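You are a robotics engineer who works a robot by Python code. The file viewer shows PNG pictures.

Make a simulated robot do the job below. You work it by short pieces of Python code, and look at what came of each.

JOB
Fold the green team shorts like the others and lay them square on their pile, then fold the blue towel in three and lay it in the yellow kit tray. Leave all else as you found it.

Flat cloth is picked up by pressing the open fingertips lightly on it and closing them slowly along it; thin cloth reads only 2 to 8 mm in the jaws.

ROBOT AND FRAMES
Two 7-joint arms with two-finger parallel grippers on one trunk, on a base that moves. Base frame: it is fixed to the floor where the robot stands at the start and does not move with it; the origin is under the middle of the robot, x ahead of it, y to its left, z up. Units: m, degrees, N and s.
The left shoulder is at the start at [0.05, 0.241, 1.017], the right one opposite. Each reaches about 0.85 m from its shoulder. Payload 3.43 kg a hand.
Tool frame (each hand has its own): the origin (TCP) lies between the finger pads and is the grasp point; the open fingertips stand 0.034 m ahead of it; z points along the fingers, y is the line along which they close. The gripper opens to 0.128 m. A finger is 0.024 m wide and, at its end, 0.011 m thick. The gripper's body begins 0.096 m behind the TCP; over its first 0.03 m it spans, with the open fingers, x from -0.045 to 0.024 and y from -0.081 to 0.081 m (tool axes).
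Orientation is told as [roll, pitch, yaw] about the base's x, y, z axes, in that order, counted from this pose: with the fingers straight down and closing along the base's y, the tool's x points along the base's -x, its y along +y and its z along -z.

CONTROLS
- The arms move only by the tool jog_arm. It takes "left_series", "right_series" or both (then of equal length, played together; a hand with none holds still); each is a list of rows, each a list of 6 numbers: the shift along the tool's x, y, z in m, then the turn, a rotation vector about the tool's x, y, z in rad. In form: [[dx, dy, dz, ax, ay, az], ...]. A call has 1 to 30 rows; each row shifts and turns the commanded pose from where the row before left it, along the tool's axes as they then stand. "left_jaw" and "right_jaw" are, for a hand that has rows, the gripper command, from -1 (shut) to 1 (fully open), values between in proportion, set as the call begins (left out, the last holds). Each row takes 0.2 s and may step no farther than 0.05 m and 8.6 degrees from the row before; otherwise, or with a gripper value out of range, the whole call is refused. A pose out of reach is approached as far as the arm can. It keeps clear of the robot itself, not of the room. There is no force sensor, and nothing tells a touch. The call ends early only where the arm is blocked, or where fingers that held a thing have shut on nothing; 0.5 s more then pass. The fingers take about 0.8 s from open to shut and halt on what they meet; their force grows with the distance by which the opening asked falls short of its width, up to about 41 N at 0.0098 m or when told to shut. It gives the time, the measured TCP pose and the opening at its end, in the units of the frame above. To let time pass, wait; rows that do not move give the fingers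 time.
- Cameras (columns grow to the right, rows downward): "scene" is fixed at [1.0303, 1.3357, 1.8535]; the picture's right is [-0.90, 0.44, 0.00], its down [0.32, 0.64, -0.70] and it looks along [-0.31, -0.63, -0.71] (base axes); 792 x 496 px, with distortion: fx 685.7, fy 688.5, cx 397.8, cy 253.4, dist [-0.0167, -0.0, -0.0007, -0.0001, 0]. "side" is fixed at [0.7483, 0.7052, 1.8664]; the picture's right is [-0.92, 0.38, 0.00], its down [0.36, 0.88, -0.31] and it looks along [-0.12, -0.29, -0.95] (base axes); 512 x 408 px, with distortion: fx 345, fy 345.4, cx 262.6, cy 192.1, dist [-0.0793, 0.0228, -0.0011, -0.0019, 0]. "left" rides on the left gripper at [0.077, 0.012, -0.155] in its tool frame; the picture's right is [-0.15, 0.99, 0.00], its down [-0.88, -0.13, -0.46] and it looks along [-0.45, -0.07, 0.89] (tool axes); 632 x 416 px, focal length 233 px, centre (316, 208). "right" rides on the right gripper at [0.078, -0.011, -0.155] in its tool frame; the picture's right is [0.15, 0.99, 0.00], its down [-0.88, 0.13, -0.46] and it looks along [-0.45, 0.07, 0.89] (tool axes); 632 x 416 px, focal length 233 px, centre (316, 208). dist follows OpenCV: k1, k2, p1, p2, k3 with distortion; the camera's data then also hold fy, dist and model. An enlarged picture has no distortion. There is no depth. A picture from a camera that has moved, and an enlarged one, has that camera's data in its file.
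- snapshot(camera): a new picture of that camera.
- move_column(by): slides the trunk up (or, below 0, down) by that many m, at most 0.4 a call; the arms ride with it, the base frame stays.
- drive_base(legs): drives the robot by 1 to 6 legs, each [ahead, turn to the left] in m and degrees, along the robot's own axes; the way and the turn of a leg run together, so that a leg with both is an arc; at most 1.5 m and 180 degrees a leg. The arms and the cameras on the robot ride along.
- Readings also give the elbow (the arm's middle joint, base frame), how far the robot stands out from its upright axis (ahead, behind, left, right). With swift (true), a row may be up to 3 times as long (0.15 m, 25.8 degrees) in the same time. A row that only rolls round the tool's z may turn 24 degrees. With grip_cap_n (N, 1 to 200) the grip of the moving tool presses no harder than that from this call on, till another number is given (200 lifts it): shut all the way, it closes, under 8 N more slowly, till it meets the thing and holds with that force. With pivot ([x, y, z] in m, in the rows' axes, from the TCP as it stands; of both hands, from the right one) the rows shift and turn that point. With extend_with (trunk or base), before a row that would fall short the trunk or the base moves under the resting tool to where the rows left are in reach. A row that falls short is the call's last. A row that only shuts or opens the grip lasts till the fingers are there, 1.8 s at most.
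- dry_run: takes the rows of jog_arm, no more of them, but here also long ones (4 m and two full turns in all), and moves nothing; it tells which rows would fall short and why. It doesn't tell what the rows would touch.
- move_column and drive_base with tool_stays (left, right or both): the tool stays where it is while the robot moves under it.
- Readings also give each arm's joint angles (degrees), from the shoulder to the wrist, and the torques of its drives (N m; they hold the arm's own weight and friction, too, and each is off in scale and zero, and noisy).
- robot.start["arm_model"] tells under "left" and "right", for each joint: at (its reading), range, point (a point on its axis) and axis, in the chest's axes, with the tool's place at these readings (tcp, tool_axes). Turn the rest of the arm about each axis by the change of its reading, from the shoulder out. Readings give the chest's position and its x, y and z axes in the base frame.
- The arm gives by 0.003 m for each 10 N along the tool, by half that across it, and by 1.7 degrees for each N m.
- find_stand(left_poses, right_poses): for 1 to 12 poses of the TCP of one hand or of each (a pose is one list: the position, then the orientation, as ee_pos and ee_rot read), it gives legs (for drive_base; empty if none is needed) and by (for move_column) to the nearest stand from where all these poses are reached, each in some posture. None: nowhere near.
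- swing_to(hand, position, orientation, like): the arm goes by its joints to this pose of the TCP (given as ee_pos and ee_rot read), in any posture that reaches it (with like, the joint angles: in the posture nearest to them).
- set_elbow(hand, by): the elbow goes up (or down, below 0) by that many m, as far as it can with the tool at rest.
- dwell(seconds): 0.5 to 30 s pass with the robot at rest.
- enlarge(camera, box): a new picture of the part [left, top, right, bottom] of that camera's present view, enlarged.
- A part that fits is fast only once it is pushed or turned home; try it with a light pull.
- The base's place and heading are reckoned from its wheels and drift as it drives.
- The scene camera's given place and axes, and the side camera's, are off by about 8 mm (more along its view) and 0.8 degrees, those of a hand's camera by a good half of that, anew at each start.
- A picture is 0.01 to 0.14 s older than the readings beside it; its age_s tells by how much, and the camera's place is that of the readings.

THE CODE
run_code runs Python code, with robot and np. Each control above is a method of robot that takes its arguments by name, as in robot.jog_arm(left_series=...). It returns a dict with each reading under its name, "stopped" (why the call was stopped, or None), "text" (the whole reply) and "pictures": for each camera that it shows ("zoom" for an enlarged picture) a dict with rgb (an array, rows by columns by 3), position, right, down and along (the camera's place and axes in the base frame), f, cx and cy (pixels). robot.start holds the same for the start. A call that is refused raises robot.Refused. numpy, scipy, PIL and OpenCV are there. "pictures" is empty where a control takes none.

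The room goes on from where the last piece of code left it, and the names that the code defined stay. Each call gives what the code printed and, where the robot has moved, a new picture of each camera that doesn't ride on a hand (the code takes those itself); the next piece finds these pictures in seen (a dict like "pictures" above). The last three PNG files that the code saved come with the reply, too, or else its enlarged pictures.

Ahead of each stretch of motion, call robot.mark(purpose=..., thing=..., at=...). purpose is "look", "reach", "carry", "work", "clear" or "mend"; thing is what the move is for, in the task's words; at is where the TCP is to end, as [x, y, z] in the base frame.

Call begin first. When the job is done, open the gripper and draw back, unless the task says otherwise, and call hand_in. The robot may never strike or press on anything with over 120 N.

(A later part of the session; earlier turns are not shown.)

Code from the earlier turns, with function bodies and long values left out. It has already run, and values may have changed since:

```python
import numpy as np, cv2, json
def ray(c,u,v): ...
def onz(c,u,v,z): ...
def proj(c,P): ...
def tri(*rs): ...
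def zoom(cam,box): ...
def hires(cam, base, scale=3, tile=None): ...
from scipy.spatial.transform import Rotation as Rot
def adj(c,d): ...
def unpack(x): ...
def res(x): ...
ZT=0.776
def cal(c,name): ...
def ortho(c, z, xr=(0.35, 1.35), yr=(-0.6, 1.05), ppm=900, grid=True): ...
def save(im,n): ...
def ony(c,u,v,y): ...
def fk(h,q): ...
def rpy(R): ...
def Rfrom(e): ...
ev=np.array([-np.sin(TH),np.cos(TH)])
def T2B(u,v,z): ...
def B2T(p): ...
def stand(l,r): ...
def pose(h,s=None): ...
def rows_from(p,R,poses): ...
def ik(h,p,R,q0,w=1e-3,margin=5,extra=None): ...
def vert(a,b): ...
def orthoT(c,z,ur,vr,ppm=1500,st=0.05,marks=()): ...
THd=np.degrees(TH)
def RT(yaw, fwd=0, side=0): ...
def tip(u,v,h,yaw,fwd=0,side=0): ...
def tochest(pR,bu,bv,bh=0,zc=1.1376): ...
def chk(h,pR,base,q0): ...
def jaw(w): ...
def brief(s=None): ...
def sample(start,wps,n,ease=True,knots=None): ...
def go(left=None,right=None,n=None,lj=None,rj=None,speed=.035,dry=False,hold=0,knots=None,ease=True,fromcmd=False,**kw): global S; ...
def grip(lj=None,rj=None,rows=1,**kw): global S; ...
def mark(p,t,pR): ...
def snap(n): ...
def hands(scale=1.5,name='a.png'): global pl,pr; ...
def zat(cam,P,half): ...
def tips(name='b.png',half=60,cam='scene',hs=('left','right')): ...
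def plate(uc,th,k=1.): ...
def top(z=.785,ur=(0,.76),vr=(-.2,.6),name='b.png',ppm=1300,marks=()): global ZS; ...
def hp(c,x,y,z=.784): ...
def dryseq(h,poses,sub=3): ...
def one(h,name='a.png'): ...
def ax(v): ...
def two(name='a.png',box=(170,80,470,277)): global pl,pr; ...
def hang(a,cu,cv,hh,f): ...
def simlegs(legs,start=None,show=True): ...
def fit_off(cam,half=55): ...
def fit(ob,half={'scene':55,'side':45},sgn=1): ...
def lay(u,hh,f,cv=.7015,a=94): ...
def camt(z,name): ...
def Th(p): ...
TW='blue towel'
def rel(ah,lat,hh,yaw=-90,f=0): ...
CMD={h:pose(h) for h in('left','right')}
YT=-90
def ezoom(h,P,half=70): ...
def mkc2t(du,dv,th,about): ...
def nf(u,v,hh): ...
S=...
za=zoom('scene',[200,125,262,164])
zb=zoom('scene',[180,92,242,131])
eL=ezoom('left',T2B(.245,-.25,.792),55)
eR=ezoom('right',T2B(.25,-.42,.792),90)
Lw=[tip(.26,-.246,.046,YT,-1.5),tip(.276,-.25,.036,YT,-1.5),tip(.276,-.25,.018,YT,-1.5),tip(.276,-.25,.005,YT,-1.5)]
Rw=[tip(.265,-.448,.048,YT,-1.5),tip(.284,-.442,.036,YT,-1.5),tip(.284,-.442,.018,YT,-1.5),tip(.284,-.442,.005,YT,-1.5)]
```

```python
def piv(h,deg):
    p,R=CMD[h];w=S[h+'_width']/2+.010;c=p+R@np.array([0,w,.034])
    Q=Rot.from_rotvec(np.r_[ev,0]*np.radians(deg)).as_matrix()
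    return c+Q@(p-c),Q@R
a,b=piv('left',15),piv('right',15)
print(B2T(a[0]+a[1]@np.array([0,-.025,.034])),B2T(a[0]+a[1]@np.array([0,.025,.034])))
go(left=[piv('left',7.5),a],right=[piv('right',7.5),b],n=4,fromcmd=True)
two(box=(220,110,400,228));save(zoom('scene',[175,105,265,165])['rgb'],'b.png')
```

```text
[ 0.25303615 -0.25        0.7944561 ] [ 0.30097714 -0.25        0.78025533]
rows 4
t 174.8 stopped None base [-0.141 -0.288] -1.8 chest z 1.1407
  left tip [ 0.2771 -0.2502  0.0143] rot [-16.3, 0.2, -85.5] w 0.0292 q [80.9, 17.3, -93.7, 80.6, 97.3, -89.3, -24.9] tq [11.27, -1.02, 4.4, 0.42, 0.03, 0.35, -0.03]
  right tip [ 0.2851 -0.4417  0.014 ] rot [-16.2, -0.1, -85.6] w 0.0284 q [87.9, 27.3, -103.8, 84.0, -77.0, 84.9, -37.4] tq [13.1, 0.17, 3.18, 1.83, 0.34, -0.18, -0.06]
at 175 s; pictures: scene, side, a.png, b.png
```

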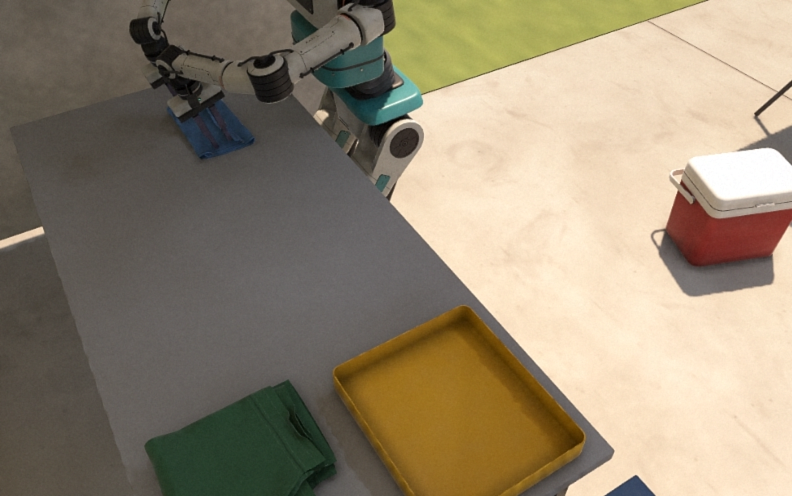

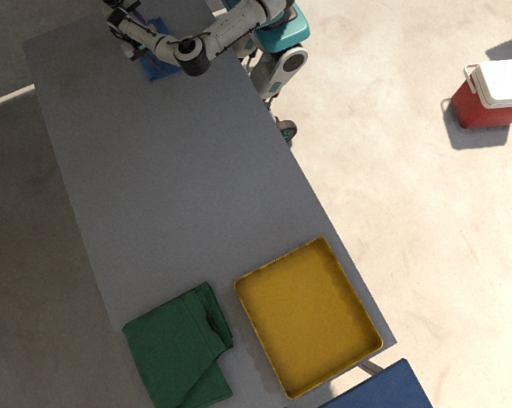

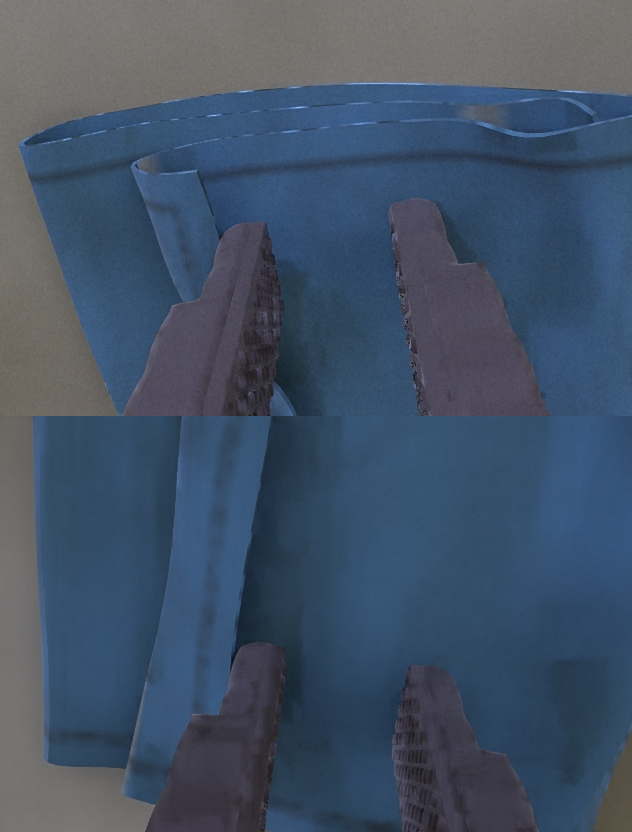

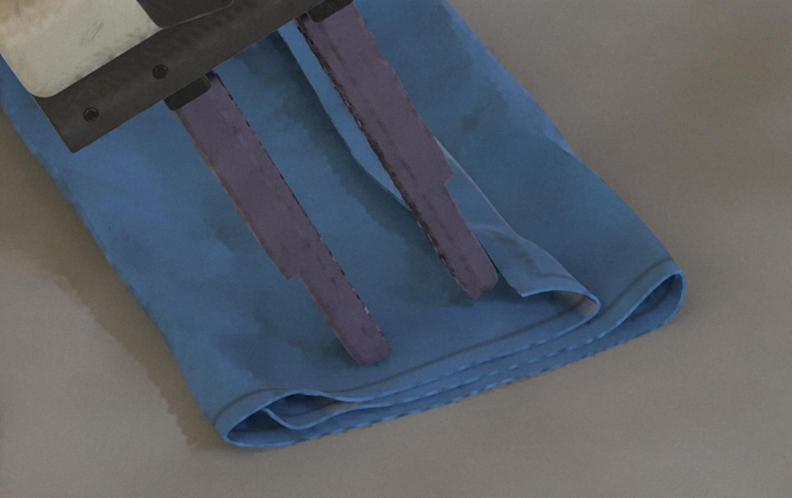

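```python
def oc(u,v,hh,f,w=.029):
    R=RT(YT,f);return T2B(u,v,ZT+hh)-R@np.array([0,-(w/2+.010),.034]),R
print(B2T(pose('left')[0]+pose('left')[1]@np.array([0,-.0245,.034])))
Lw=[oc(.247,-.25,.0225,-11),oc(.236,-.25,.025,-7),oc(.222,-.249,.025,-4),oc(.211,-.248,.02,-1),oc(.209,-.248,.007,0)]
Rw=[oc(.255,-.442,.0235,-11),oc(.244,-.444,.027,-7),oc(.229,-.447,.027,-4),oc(.217,-.45,.021,-1),oc(.215,-.45,.007,0)]
mark('mend',TW,Lw[-1])
go(left=Lw,right=Rw,n=11,fromcmd=True,knots=[0,.2,.4,.58,.78,1])
two(box=(190,90,430,248));save(zoom('scene',[175,100,275,167])['rgb'],'b.png')
```

```text
[ 0.25358721 -0.25033302  0.79714311]
rows 11
t 177.4 stopped None base [-0.141 -0.288] -1.8 chest z 1.1417
  left tip [ 0.2331 -0.2478  0.0082] rot [-0.3, -0.1, -85.5] w 0.0294 q [83.5, 24.0, -99.3, 109.3, 80.6, -80.7, -1.3] tq [10.95, -0.95, 5.44, 0.8, -0.04, 0.01, -0.02]
  right tip [ 0.2393 -0.4493  0.0081] rot [0.0, 0.3, -85.6] w 0.0286 q [91.4, 39.2, -108.6, 115.0, -96.6, 73.2, -15.4] tq [11.26, 1.26, 3.1, 2.36, 0.3, 0.2, -0.03]
at 177 s; pictures: scene, side, a.png, b.png
```

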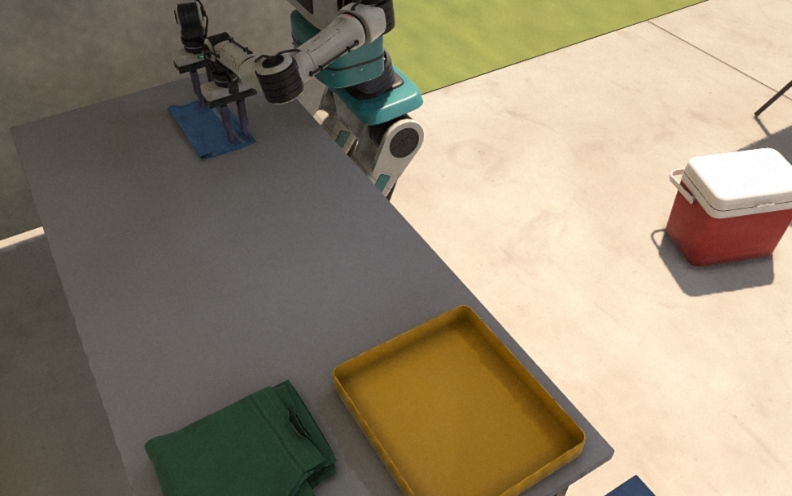

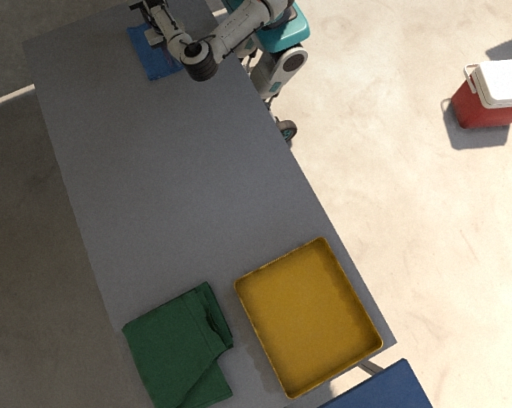

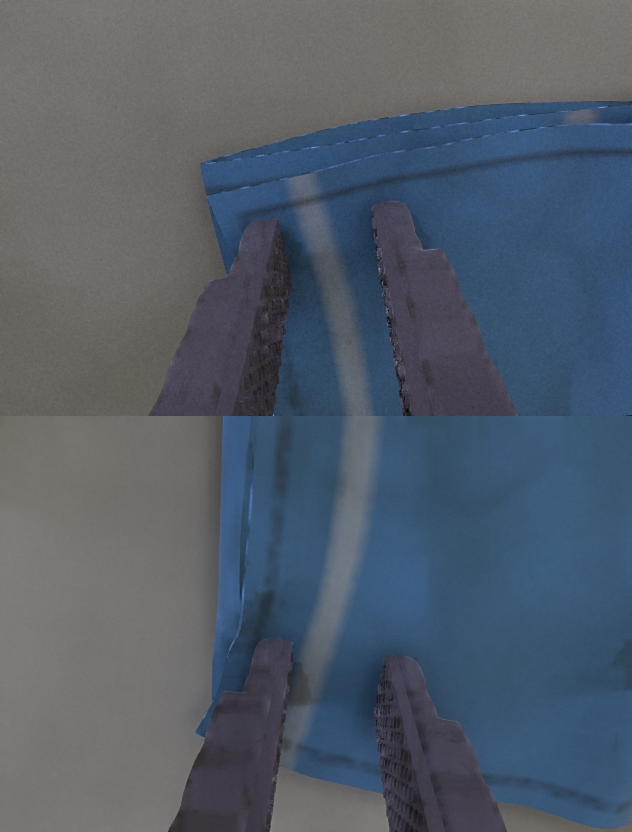

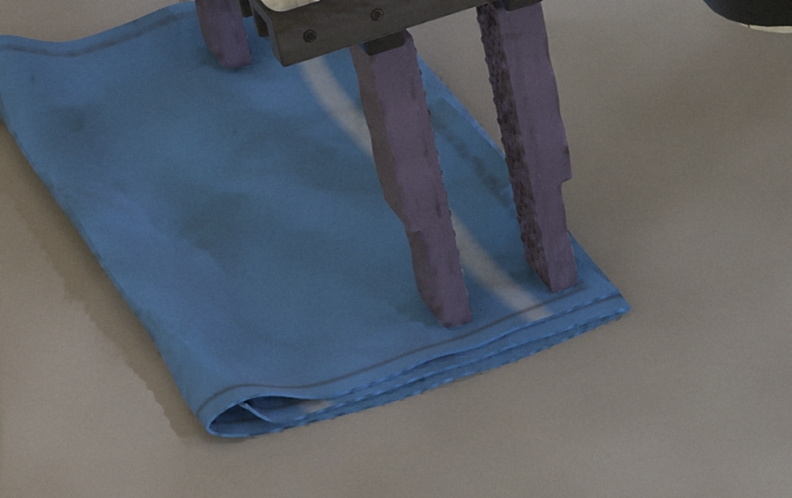

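```python
tl=tip(.332,-.243,.055,YT);tr=tip(.334,-.452,.055,YT)
mark('reach',TW,tl)
go(left=[tip(.235,-.248,.04,YT)],right=[tip(.241,-.45,.04,YT)],n=2,fromcmd=True)
go(left=[tip(.28,-.245,.062,YT),tl],right=[tip(.284,-.451,.062,YT),tr],n=5,fromcmd=True,lj=jaw(.056),rj=jaw(.056))
pl,pr=snap('left'),snap('right')
save(np.hstack([orthoT(pl,.788,(0.15,.42),(-.35,-.15),2600),orthoT(pr,.788,(0.15,.42),(-.55,-.35),2600)]),'a.png')
save(zoom('scene',[160,85,280,170])['rgb'],'b.png')
```

```text
rows 2
t 178.2 stopped None base [-0.141 -0.288] -1.8 chest z 1.1414
  left tip [ 0.2342 -0.2478  0.0404] rot [-0.3, -0.1, -85.5] w 0.0294 q [86.3, 24.5, -96.3, 110.6, 84.3, -83.7, -1.3] tq [11.71, -0.48, 6.17, 0.34, 0.03, -0.14, 0.03]
  right tip [ 0.2402 -0.4496  0.0408] rot [-0.1, 0.3, -85.6] w 0.0286 q [94.6, 40.1, -106.0, 116.3, -92.4, 76.6, -16.0] tq [12.57, 0.76, 4.69, 1.49, 0.34, 0.04, -0.13]
rows 5
t 179.7 stopped None base [-0.141 -0.288] -1.8 chest z 1.1415
  left tip [ 0.3318 -0.2432  0.0556] rot [0.0, 0.1, -85.6] w 0.0564 q [87.1, 21.0, -93.4, 89.5, 87.4, -85.7, -19.3] tq [13.29, 0.24, 5.99, 0.44, -0.1, 0.07, 0.07]
  right tip [ 0.3341 -0.4522  0.0557] rot [-0.1, 0.0, -85.6] w 0.0556 q [94.0, 32.9, -102.6, 94.1, -87.3, 79.4, -31.3] tq [14.89, 1.54, 4.93, 1.65, 0.23, -0.15, -0.04]
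at 180 s; pictures: scene, side, a.png, b.png
```

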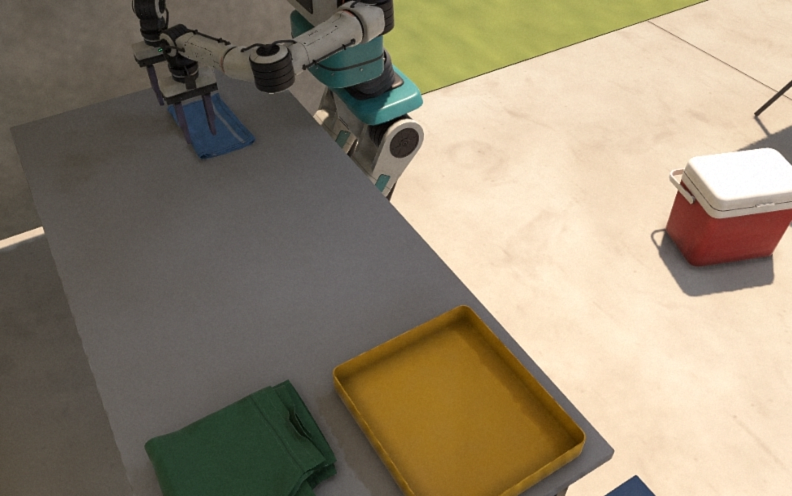

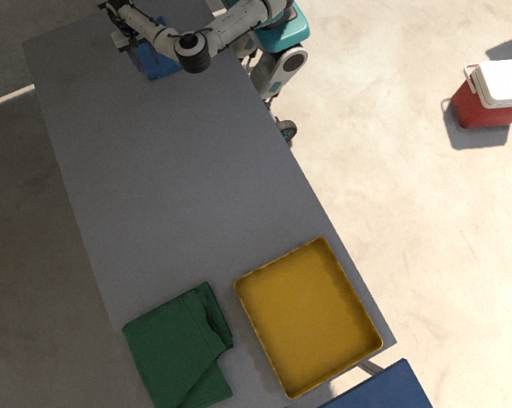

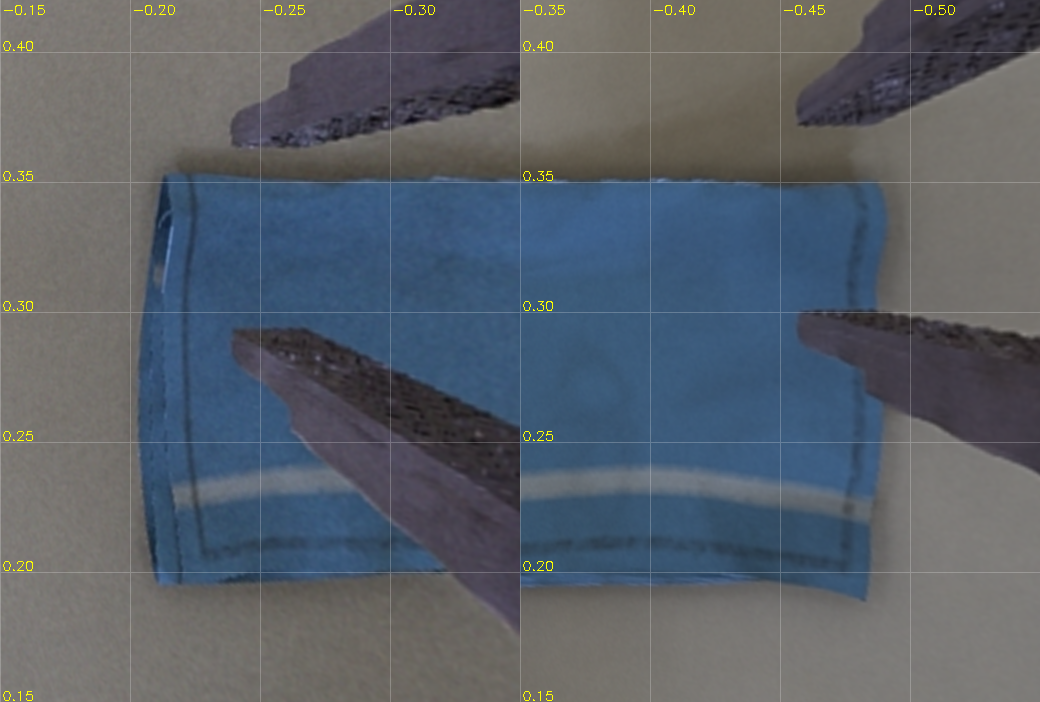

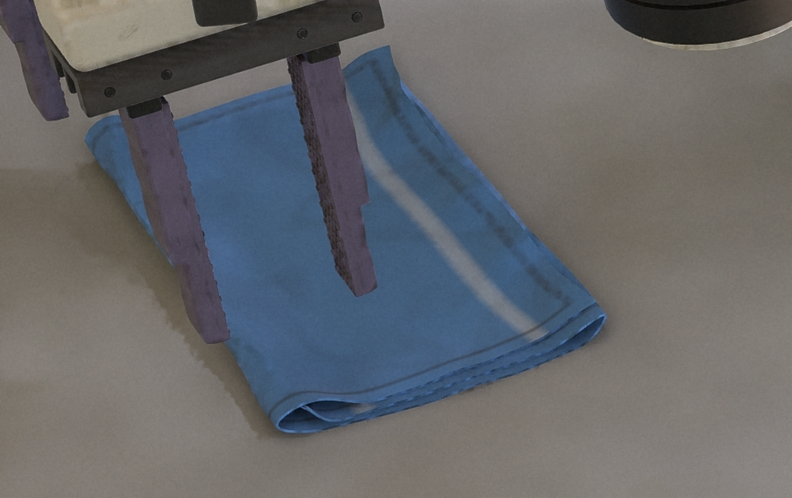

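```python
tl=tip(.334,-.243,.003,YT,-2);tr=tip(.333,-.452,.003,YT,-2)
mark('reach',TW,tl)
go(left=[tip(.334,-.243,.025,YT,-2),tl],right=[tip(.333,-.452,.025,YT,-2),tr],n=6,fromcmd=True,knots=[0,.5,1],lj=jaw(.044),rj=jaw(.044))
mark('work',TW,tl)
grip(lj=jaw(.031),rj=jaw(.031))
grip(lj=jaw(.019),rj=jaw(.019))
two(box=(220,100,400,218));save(zoom('scene',[165,115,250,172])['rgb'],'b.png')
```

```text
rows 6
t 181.3 stopped None base [-0.141 -0.288] -1.8 chest z 1.1417
  left tip [ 0.334  -0.2429  0.0065] rot [-2.2, 0.1, -85.6] w 0.0444 q [83.0, 19.2, -96.5, 84.1, 86.3, -81.5, -22.6] tq [11.05, -1.31, 4.62, 0.15, -0.01, 0.17, 0.0]
  right tip [ 0.3332 -0.4518  0.0064] rot [-2.0, -0.1, -85.6] w 0.0436 q [89.6, 30.6, -105.7, 89.7, -88.6, 75.3, -33.3] tq [12.51, 0.1, 3.15, 1.23, 0.4, -0.13, -0.12]
t 182.1 stopped None base [-0.141 -0.288] -1.8 chest z 1.1414
  left tip [ 0.3331 -0.2434  0.0069] rot [-2.0, -0.1, -85.7] w 0.0288 q [83.0, 19.4, -96.5, 84.5, 86.2, -81.4, -22.4] tq [11.42, 0.64, 4.2, 0.31, -0.46, 0.06, 0.06]
  right tip [ 0.3327 -0.4515  0.0066] rot [-2.1, -0.2, -85.6] w 0.031 q [89.6, 30.5, -105.7, 89.6, -88.4, 75.5, -33.3] tq [12.91, 0.5, 3.02, 1.65, 0.01, -0.36, -0.06]
t 183.1 stopped None base [-0.141 -0.288] -1.8 chest z 1.1414
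  left tip [ 0.3334 -0.2433  0.007 ] rot [-2.1, -0.2, -85.7] w 0.0194 q [83.0, 19.4, -96.4, 84.5, 86.2, -81.4, -22.5] tq [10.88, -0.12, 3.64, 0.25, -0.33, -0.01, 0.02]
  right tip [ 0.3327 -0.4511  0.0069] rot [-2.1, 0.1, -85.6] w 0.0188 q [89.6, 30.7, -105.6, 89.7, -88.4, 75.3, -33.4] tq [12.83, 1.28, 2.95, 1.41, -0.08, 0.01, -0.13]
at 183 s; pictures: scene, side, a.png, b.png
```

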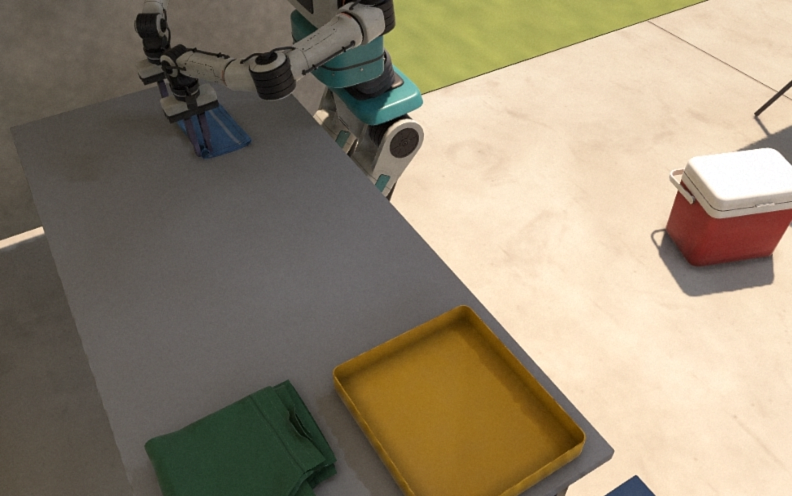

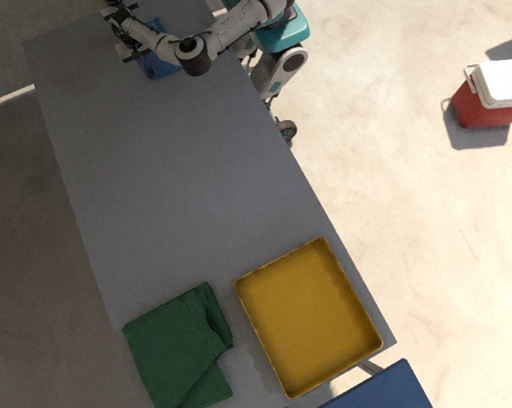

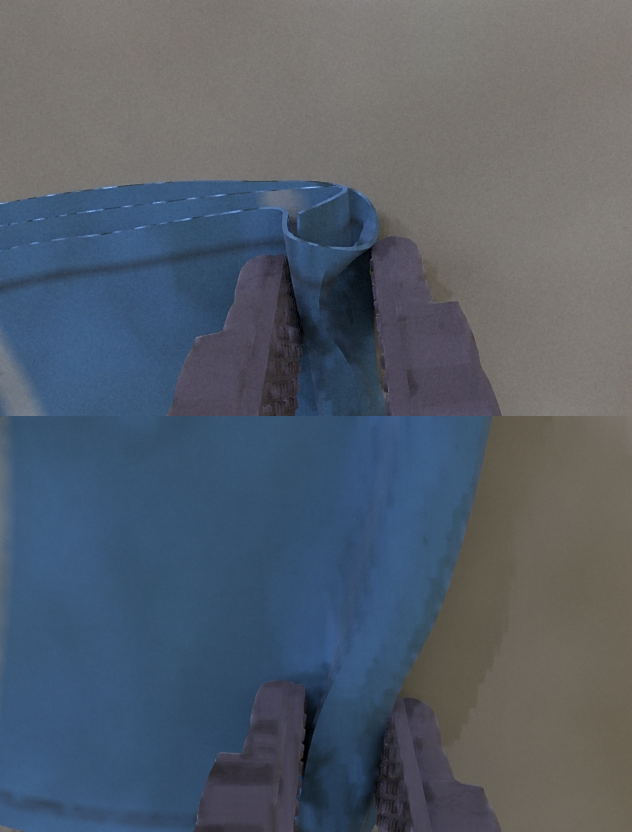

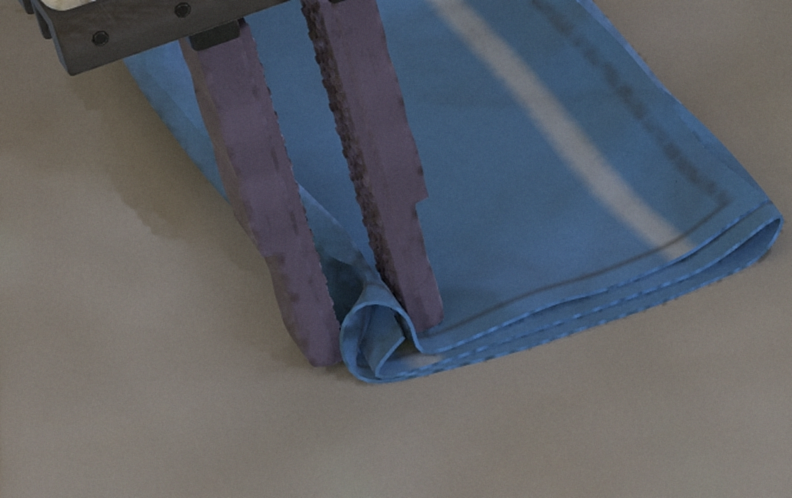

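```python
rows=[[0,0,-.0008,0,0,0]]*3+[[0.]*6]*2
S=robot.jog_arm(left_series=rows,right_series=rows,left_jaw=-1,right_jaw=-1,grip_cap_n=20);brief()
for h in CMD:CMD[h]=(CMD[h][0]-CMD[h][1][:,2]*.0024,CMD[h][1])
two(box=(220,100,400,218));save(zoom('scene',[165,115,250,172])['rgb'],'b.png')
```

```text
t 185.3 stopped None base [-0.141 -0.288] -1.8 chest z 1.1413
  left tip [ 0.3341 -0.2434  0.0074] rot [-1.9, -0.2, -85.7] w 0.0036 q [83.0, 19.5, -96.3, 84.8, 86.1, -81.4, -22.4] tq [12.11, -0.02, 4.75, 0.49, 0.11, -0.24, -0.01]
  right tip [ 0.333  -0.4511  0.0076] rot [-1.9, 0.4, -85.7] w 0.0114 q [89.7, 31.0, -105.5, 90.2, -88.5, 75.1, -33.1] tq [13.28, 1.43, 3.65, 1.7, 0.28, 0.16, -0.15]
at 185 s; pictures: scene, side, a.png, b.png
```

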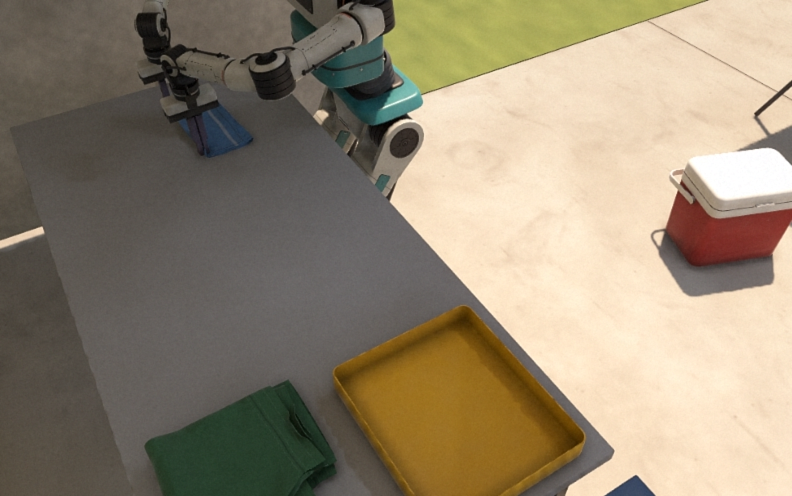

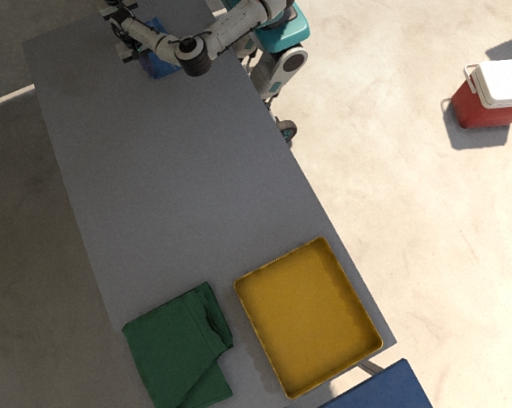

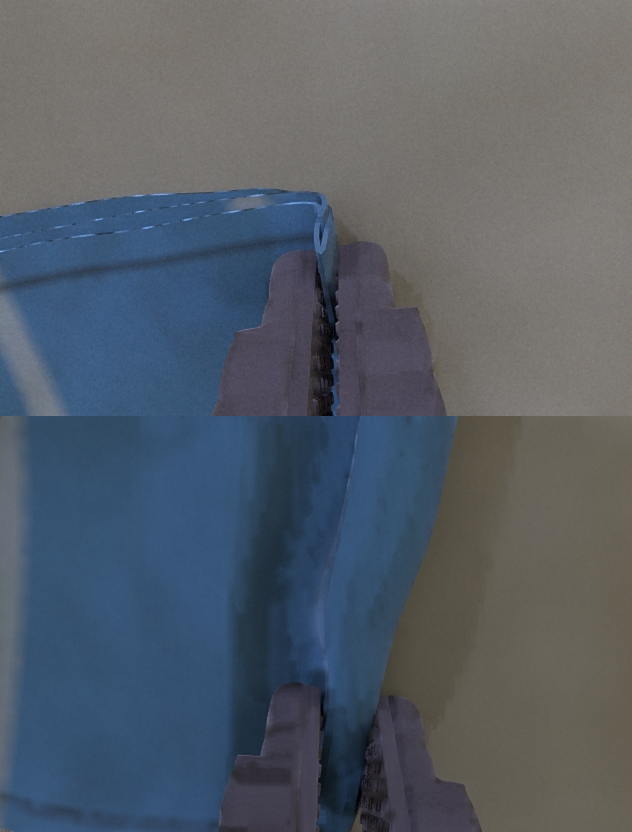

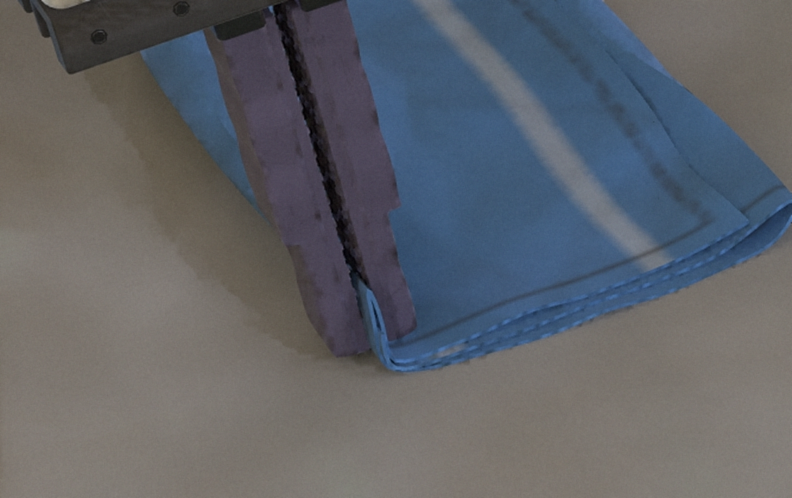

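```python
def tw(u,hh,f,cv=-.3473,hs=.1045): return tip(u,cv+hs,hh,YT,f),tip(u,cv-hs,hh,YT,f)
W=[tw(.332,.03,-2),tw(.30,.10,0),tw(.28,.17,0),tw(.28,.215,5)]
mark('carry',TW,W[-1][0])
go(left=[w[0] for w in W],right=[w[1] for w in W],n=12,fromcmd=True,knots=[0,.22,.52,.8,1])
two();save(zoom('scene',[140,20,300,160])['rgb'],'b.png')
```

```text
rows 12
t 188.2 stopped None base [-0.141 -0.288] -1.8 chest z 1.1405
  left tip [ 0.2798 -0.2427  0.2157] rot [4.8, 0.3, -85.6] w 0.0035 q [104.1, 23.9, -84.2, 103.0, 100.4, -97.8, -7.9] tq [12.08, -0.44, 5.84, -1.81, -0.17, -0.2, 0.01]
  right tip [ 0.2803 -0.4518  0.2158] rot [4.8, 0.0, -85.7] w 0.0106 q [111.6, 39.3, -93.5, 109.0, -75.4, 92.5, -22.2] tq [12.21, -0.36, 4.28, -0.32, 0.21, -0.01, -0.21]
at 190 s; pictures: scene, side, a.png, b.png
```

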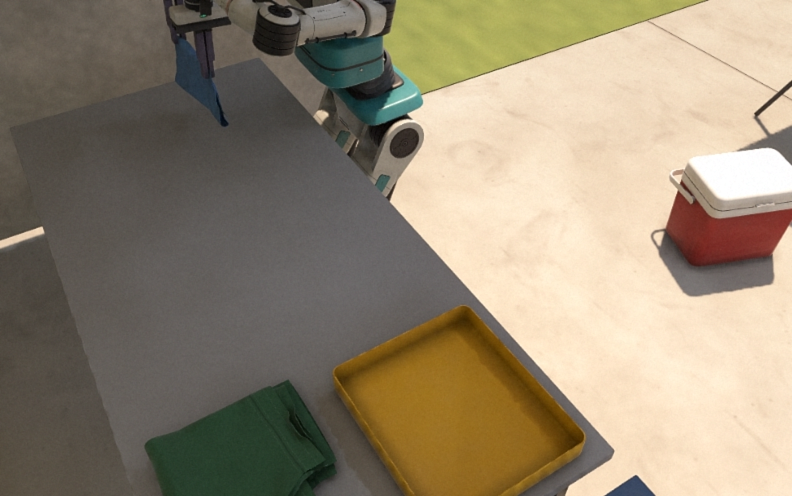

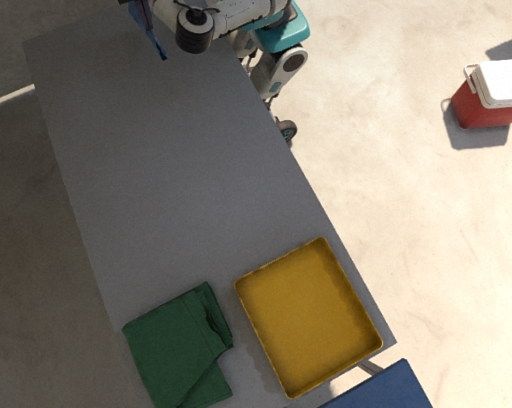

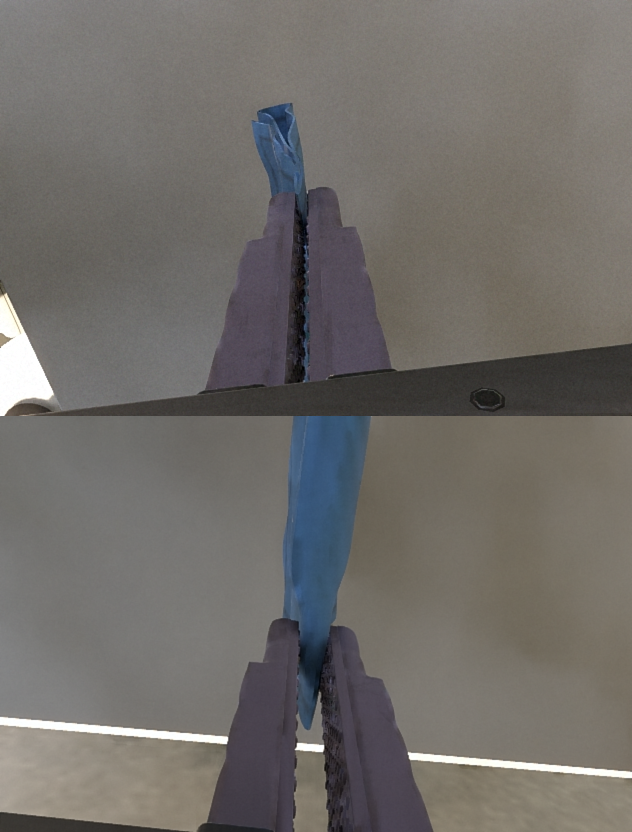

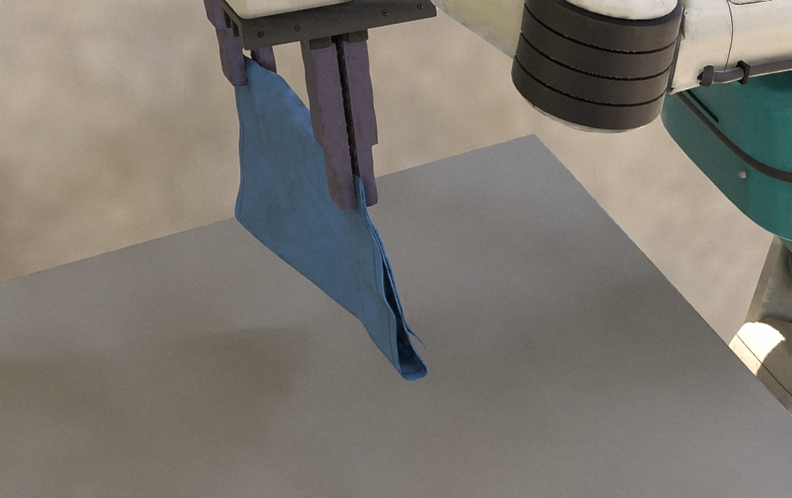

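```python
W=[tw(.275,.25,10,cv=-.305)]
mark('carry',TW,W[-1][0])
go(left=[w[0] for w in W],right=[w[1] for w in W],n=4,fromcmd=True)
tb=T2B(-.146,-.264,0)
legs=[[-.20,38],[.06,52],[.90,0],[.11,-89]]
p,hd=simlegs(legs,start=(tb[0],tb[1],THd-.8))
mark('carry',TW,T2B(.17,.87,ZT+.28))
S=robot.drive_base(legs=legs);brief()
CMD={h:pose(h) for h in('left','right')}
pl,pr=snap('left'),snap('right')
save(np.vstack([cv2.resize(p['rgb'][:330],None,fx=2,fy=2,interpolation=cv2.INTER_CUBIC) for p in(pl,pr)]),'a.png')
save(fit_off('scene'),'b.png');save(fit_off('side',45),'c.png')
```

```text
rows 4
t 190.9 stopped None base [-0.141 -0.288] -1.8 chest z 1.1415
  left tip [ 0.2745 -0.2005  0.2504] rot [10.0, 0.0, -85.7] w 0.0035 q [107.6, 32.2, -81.0, 111.1, 100.8, -100.0, -7.8] tq [11.47, -0.78, 5.37, -2.07, -0.16, -0.19, -0.02]
  right tip [ 0.2746 -0.4093  0.2505] rot [9.8, 0.0, -85.8] w 0.0106 q [116.1, 33.1, -91.4, 109.8, -74.5, 92.2, -14.9] tq [12.43, 0.34, 4.62, -0.85, 0.2, 0.05, -0.09]
(-0.2, 38) [-0.333 -0.325] 37.2 nearest -0.04
(0.06, 52) [-0.306 -0.274] 89.2 nearest -0.088
(0.9, 0) [-0.294  0.626] 89.2 nearest -0.083
(0.11, -89) [-0.223  0.696] 0.2 nearest -0.067
t 203.6 stopped None base [-0.182  0.662] -1.0 chest z 1.1416
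  left tip [0.2312 0.7587 0.2498] rot [10.0, 0.0, -84.8] w 0.0035 q [107.4, 32.3, -81.0, 111.1, 100.6, -100.1, -7.9] tq [10.57, -0.24, 5.79, -1.77, -0.2, -0.02, -0.03]
  right tip [0.2343 0.5495 0.2498] rot [10.0, 0.0, -85.0] w 0.0106 q [115.9, 33.2, -91.3, 110.0, -74.8, 92.0, -14.8] tq [12.58, 0.06, 4.37, -0.66, -0.01, 0.1, -0.05]
at 204 s; pictures: scene, side, a.png, b.png, c.png
```

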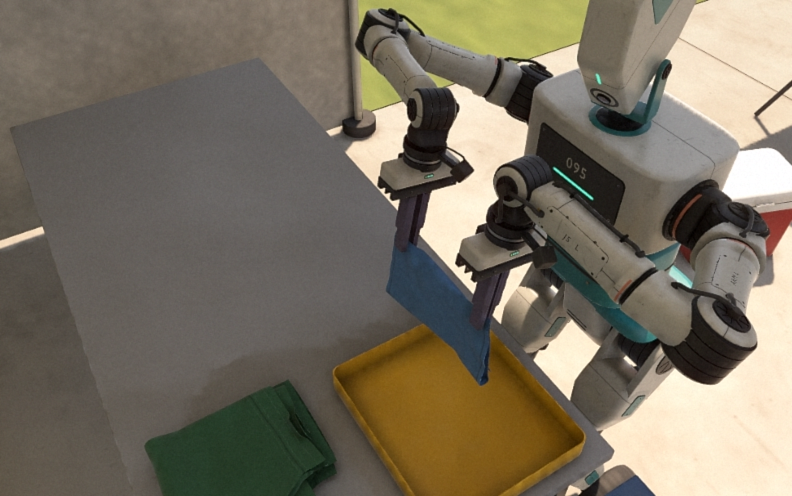

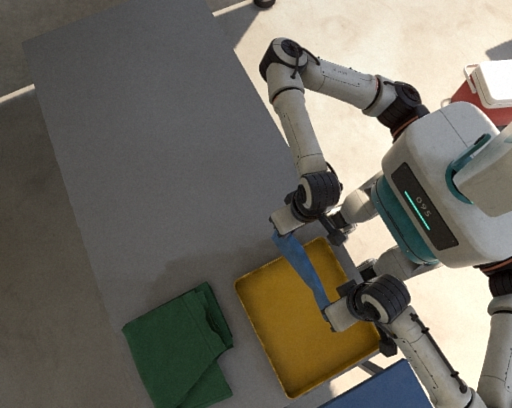

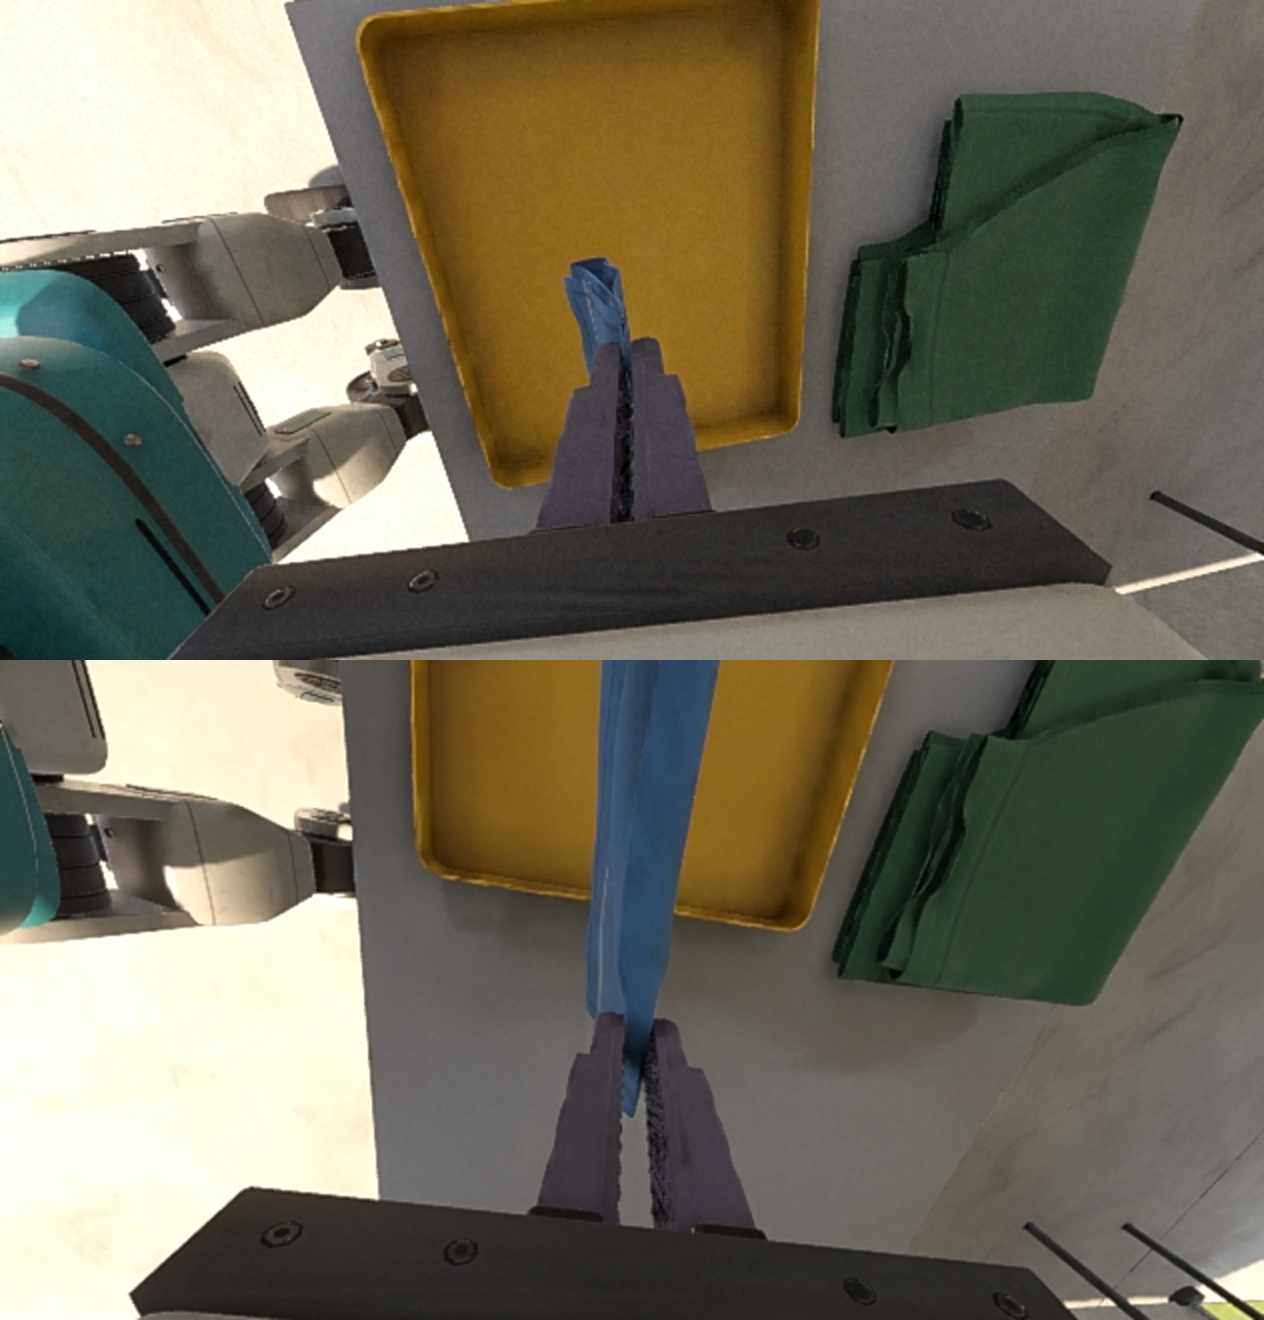

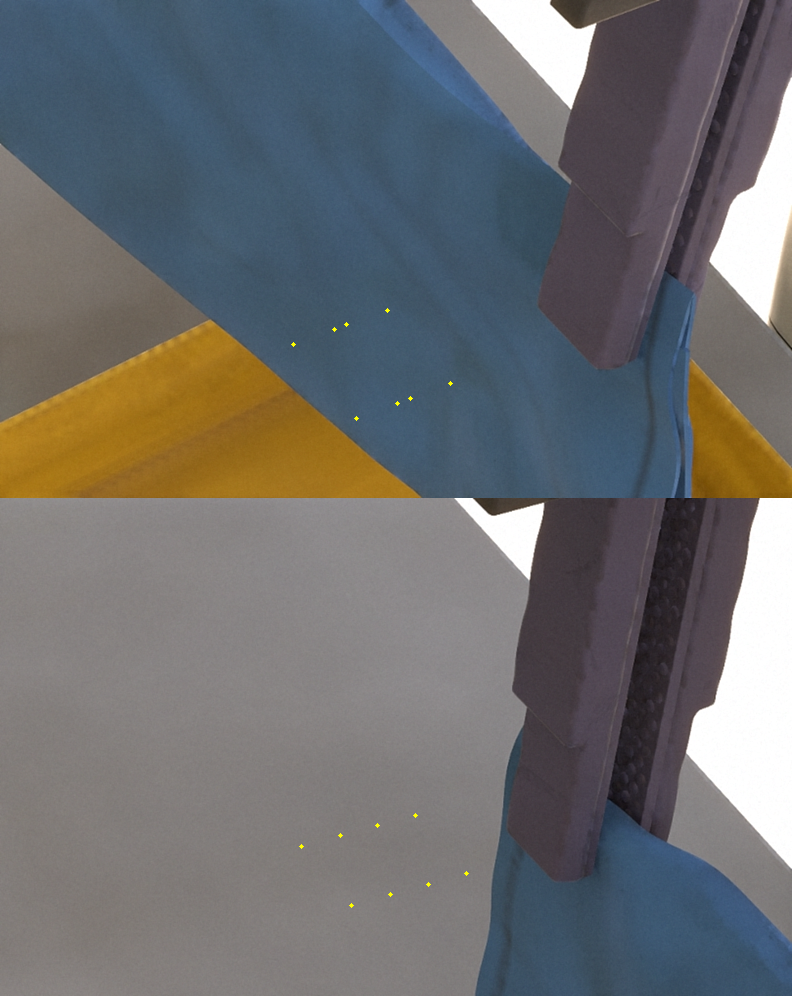

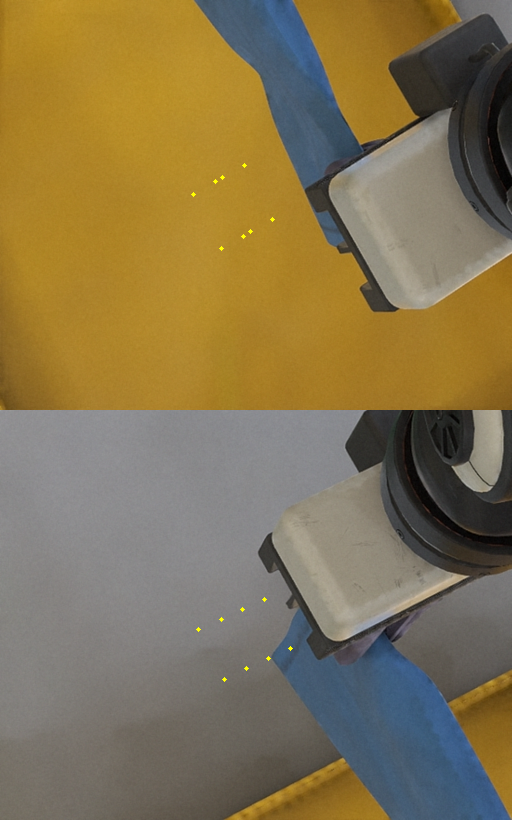

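```python
brief()
hands()
```

```text
t 203.6 stopped None base [-0.182  0.662] -1.0 chest z 1.1416
  left tip [0.2312 0.7587 0.2498] rot [10.0, 0.0, -84.8] w 0.0035 q [107.4, 32.3, -81.0, 111.1, 100.6, -100.1, -7.9] tq [10.57, -0.24, 5.79, -1.77, -0.2, -0.02, -0.03]
  right tip [0.2343 0.5495 0.2498] rot [10.0, 0.0, -85.0] w 0.0106 q [115.9, 33.2, -91.3, 110.0, -74.8, 92.0, -14.8] tq [12.58, 0.06, 4.37, -0.66, -0.01, 0.1, -0.05]
at 204 s; pictures: a.png
```

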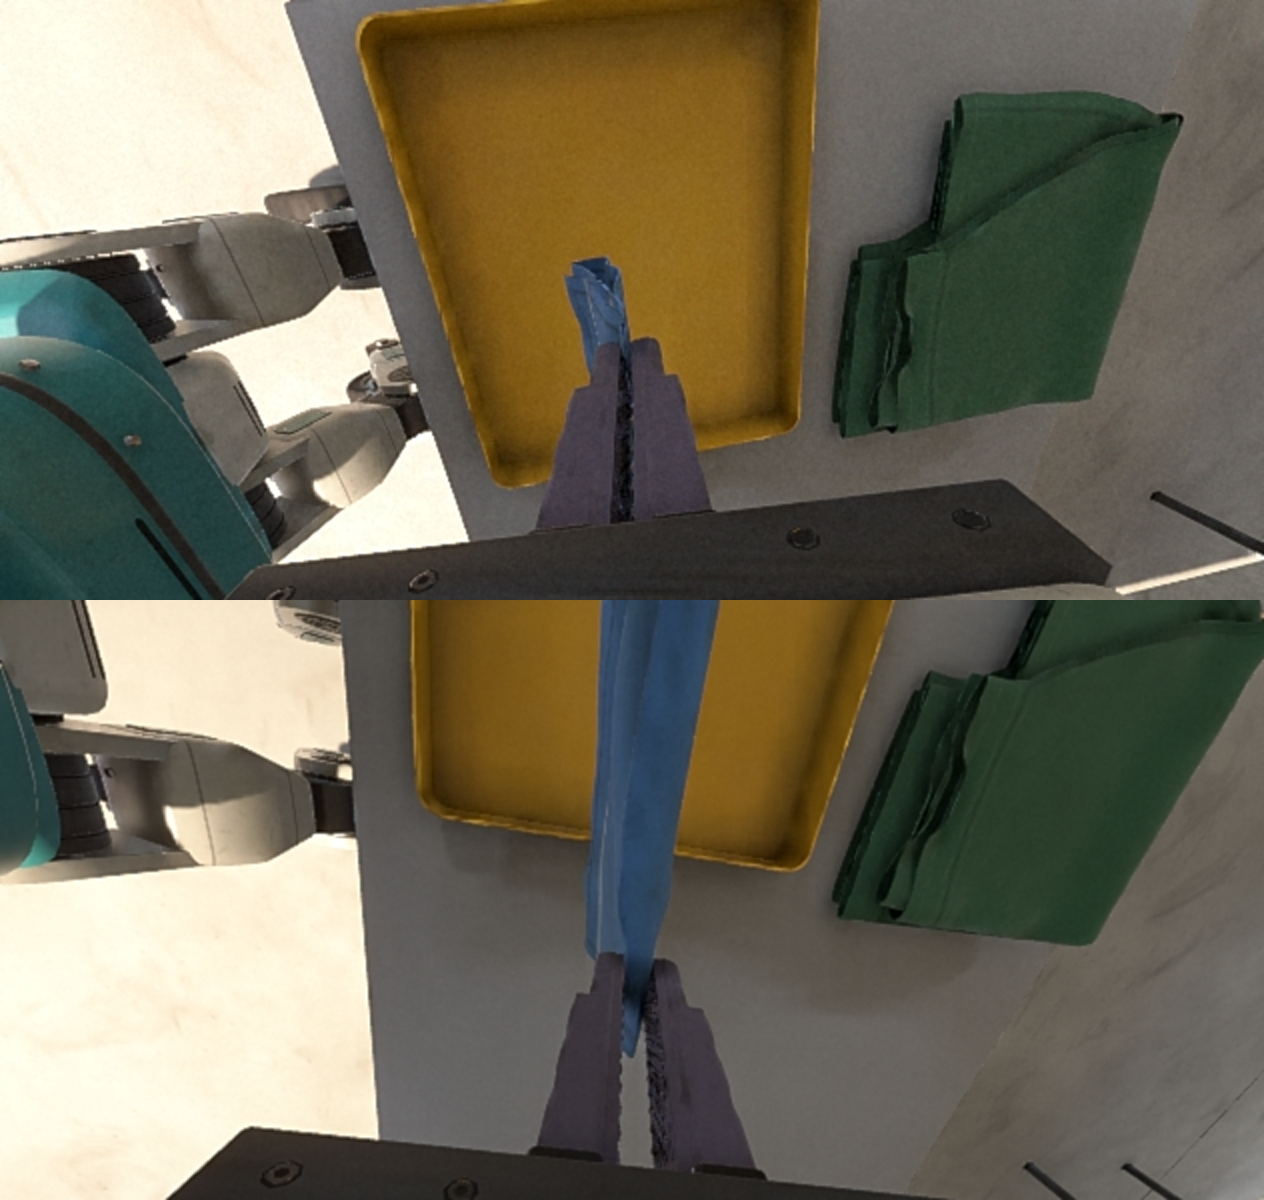

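```python
a=orthoT(pl,.827,(0.05,.5),(.5,1.02),1300); b=orthoT(pr,.827,(0.05,.5),(.5,1.02),1300)
save(np.hstack([a,b]),'a.png')
for x,y in [(358,25),(497,490),(800,432),(820,5),(380,140),(470,410),(810,200),(540,483),(720,447)]: print('L',hp(pl,x,y,.827))
for x,y in [(417,805-600),(808,872-600),(412,20),(885,20),(500,827-600),(740,866-600)]: print('R',hp(pr,x,y,.827))
s1=zoom('side',[0,0,512,408]); save(s1['rgb'],'b.png')
s2=snap('scene'); save(s2['rgb'],'c.png')
```

```text
L [0.1176 0.9418]
L [0.111  0.5908]
L [0.4177 0.5848]
L [0.4219 0.9251]
L [0.1086 0.8812]
L [0.1101 0.6767]
L [0.4196 0.8014]
L [0.1518 0.5886]
L [0.3326 0.5868]
R [0.1048 0.586 ]
R [0.4196 0.5794]
R [0.1068 0.6905]
R [0.4168 0.7522]
R [0.1619 0.5794]
R [0.3564 0.5763]
at 204 s; pictures: a.png, b.png, c.png
```

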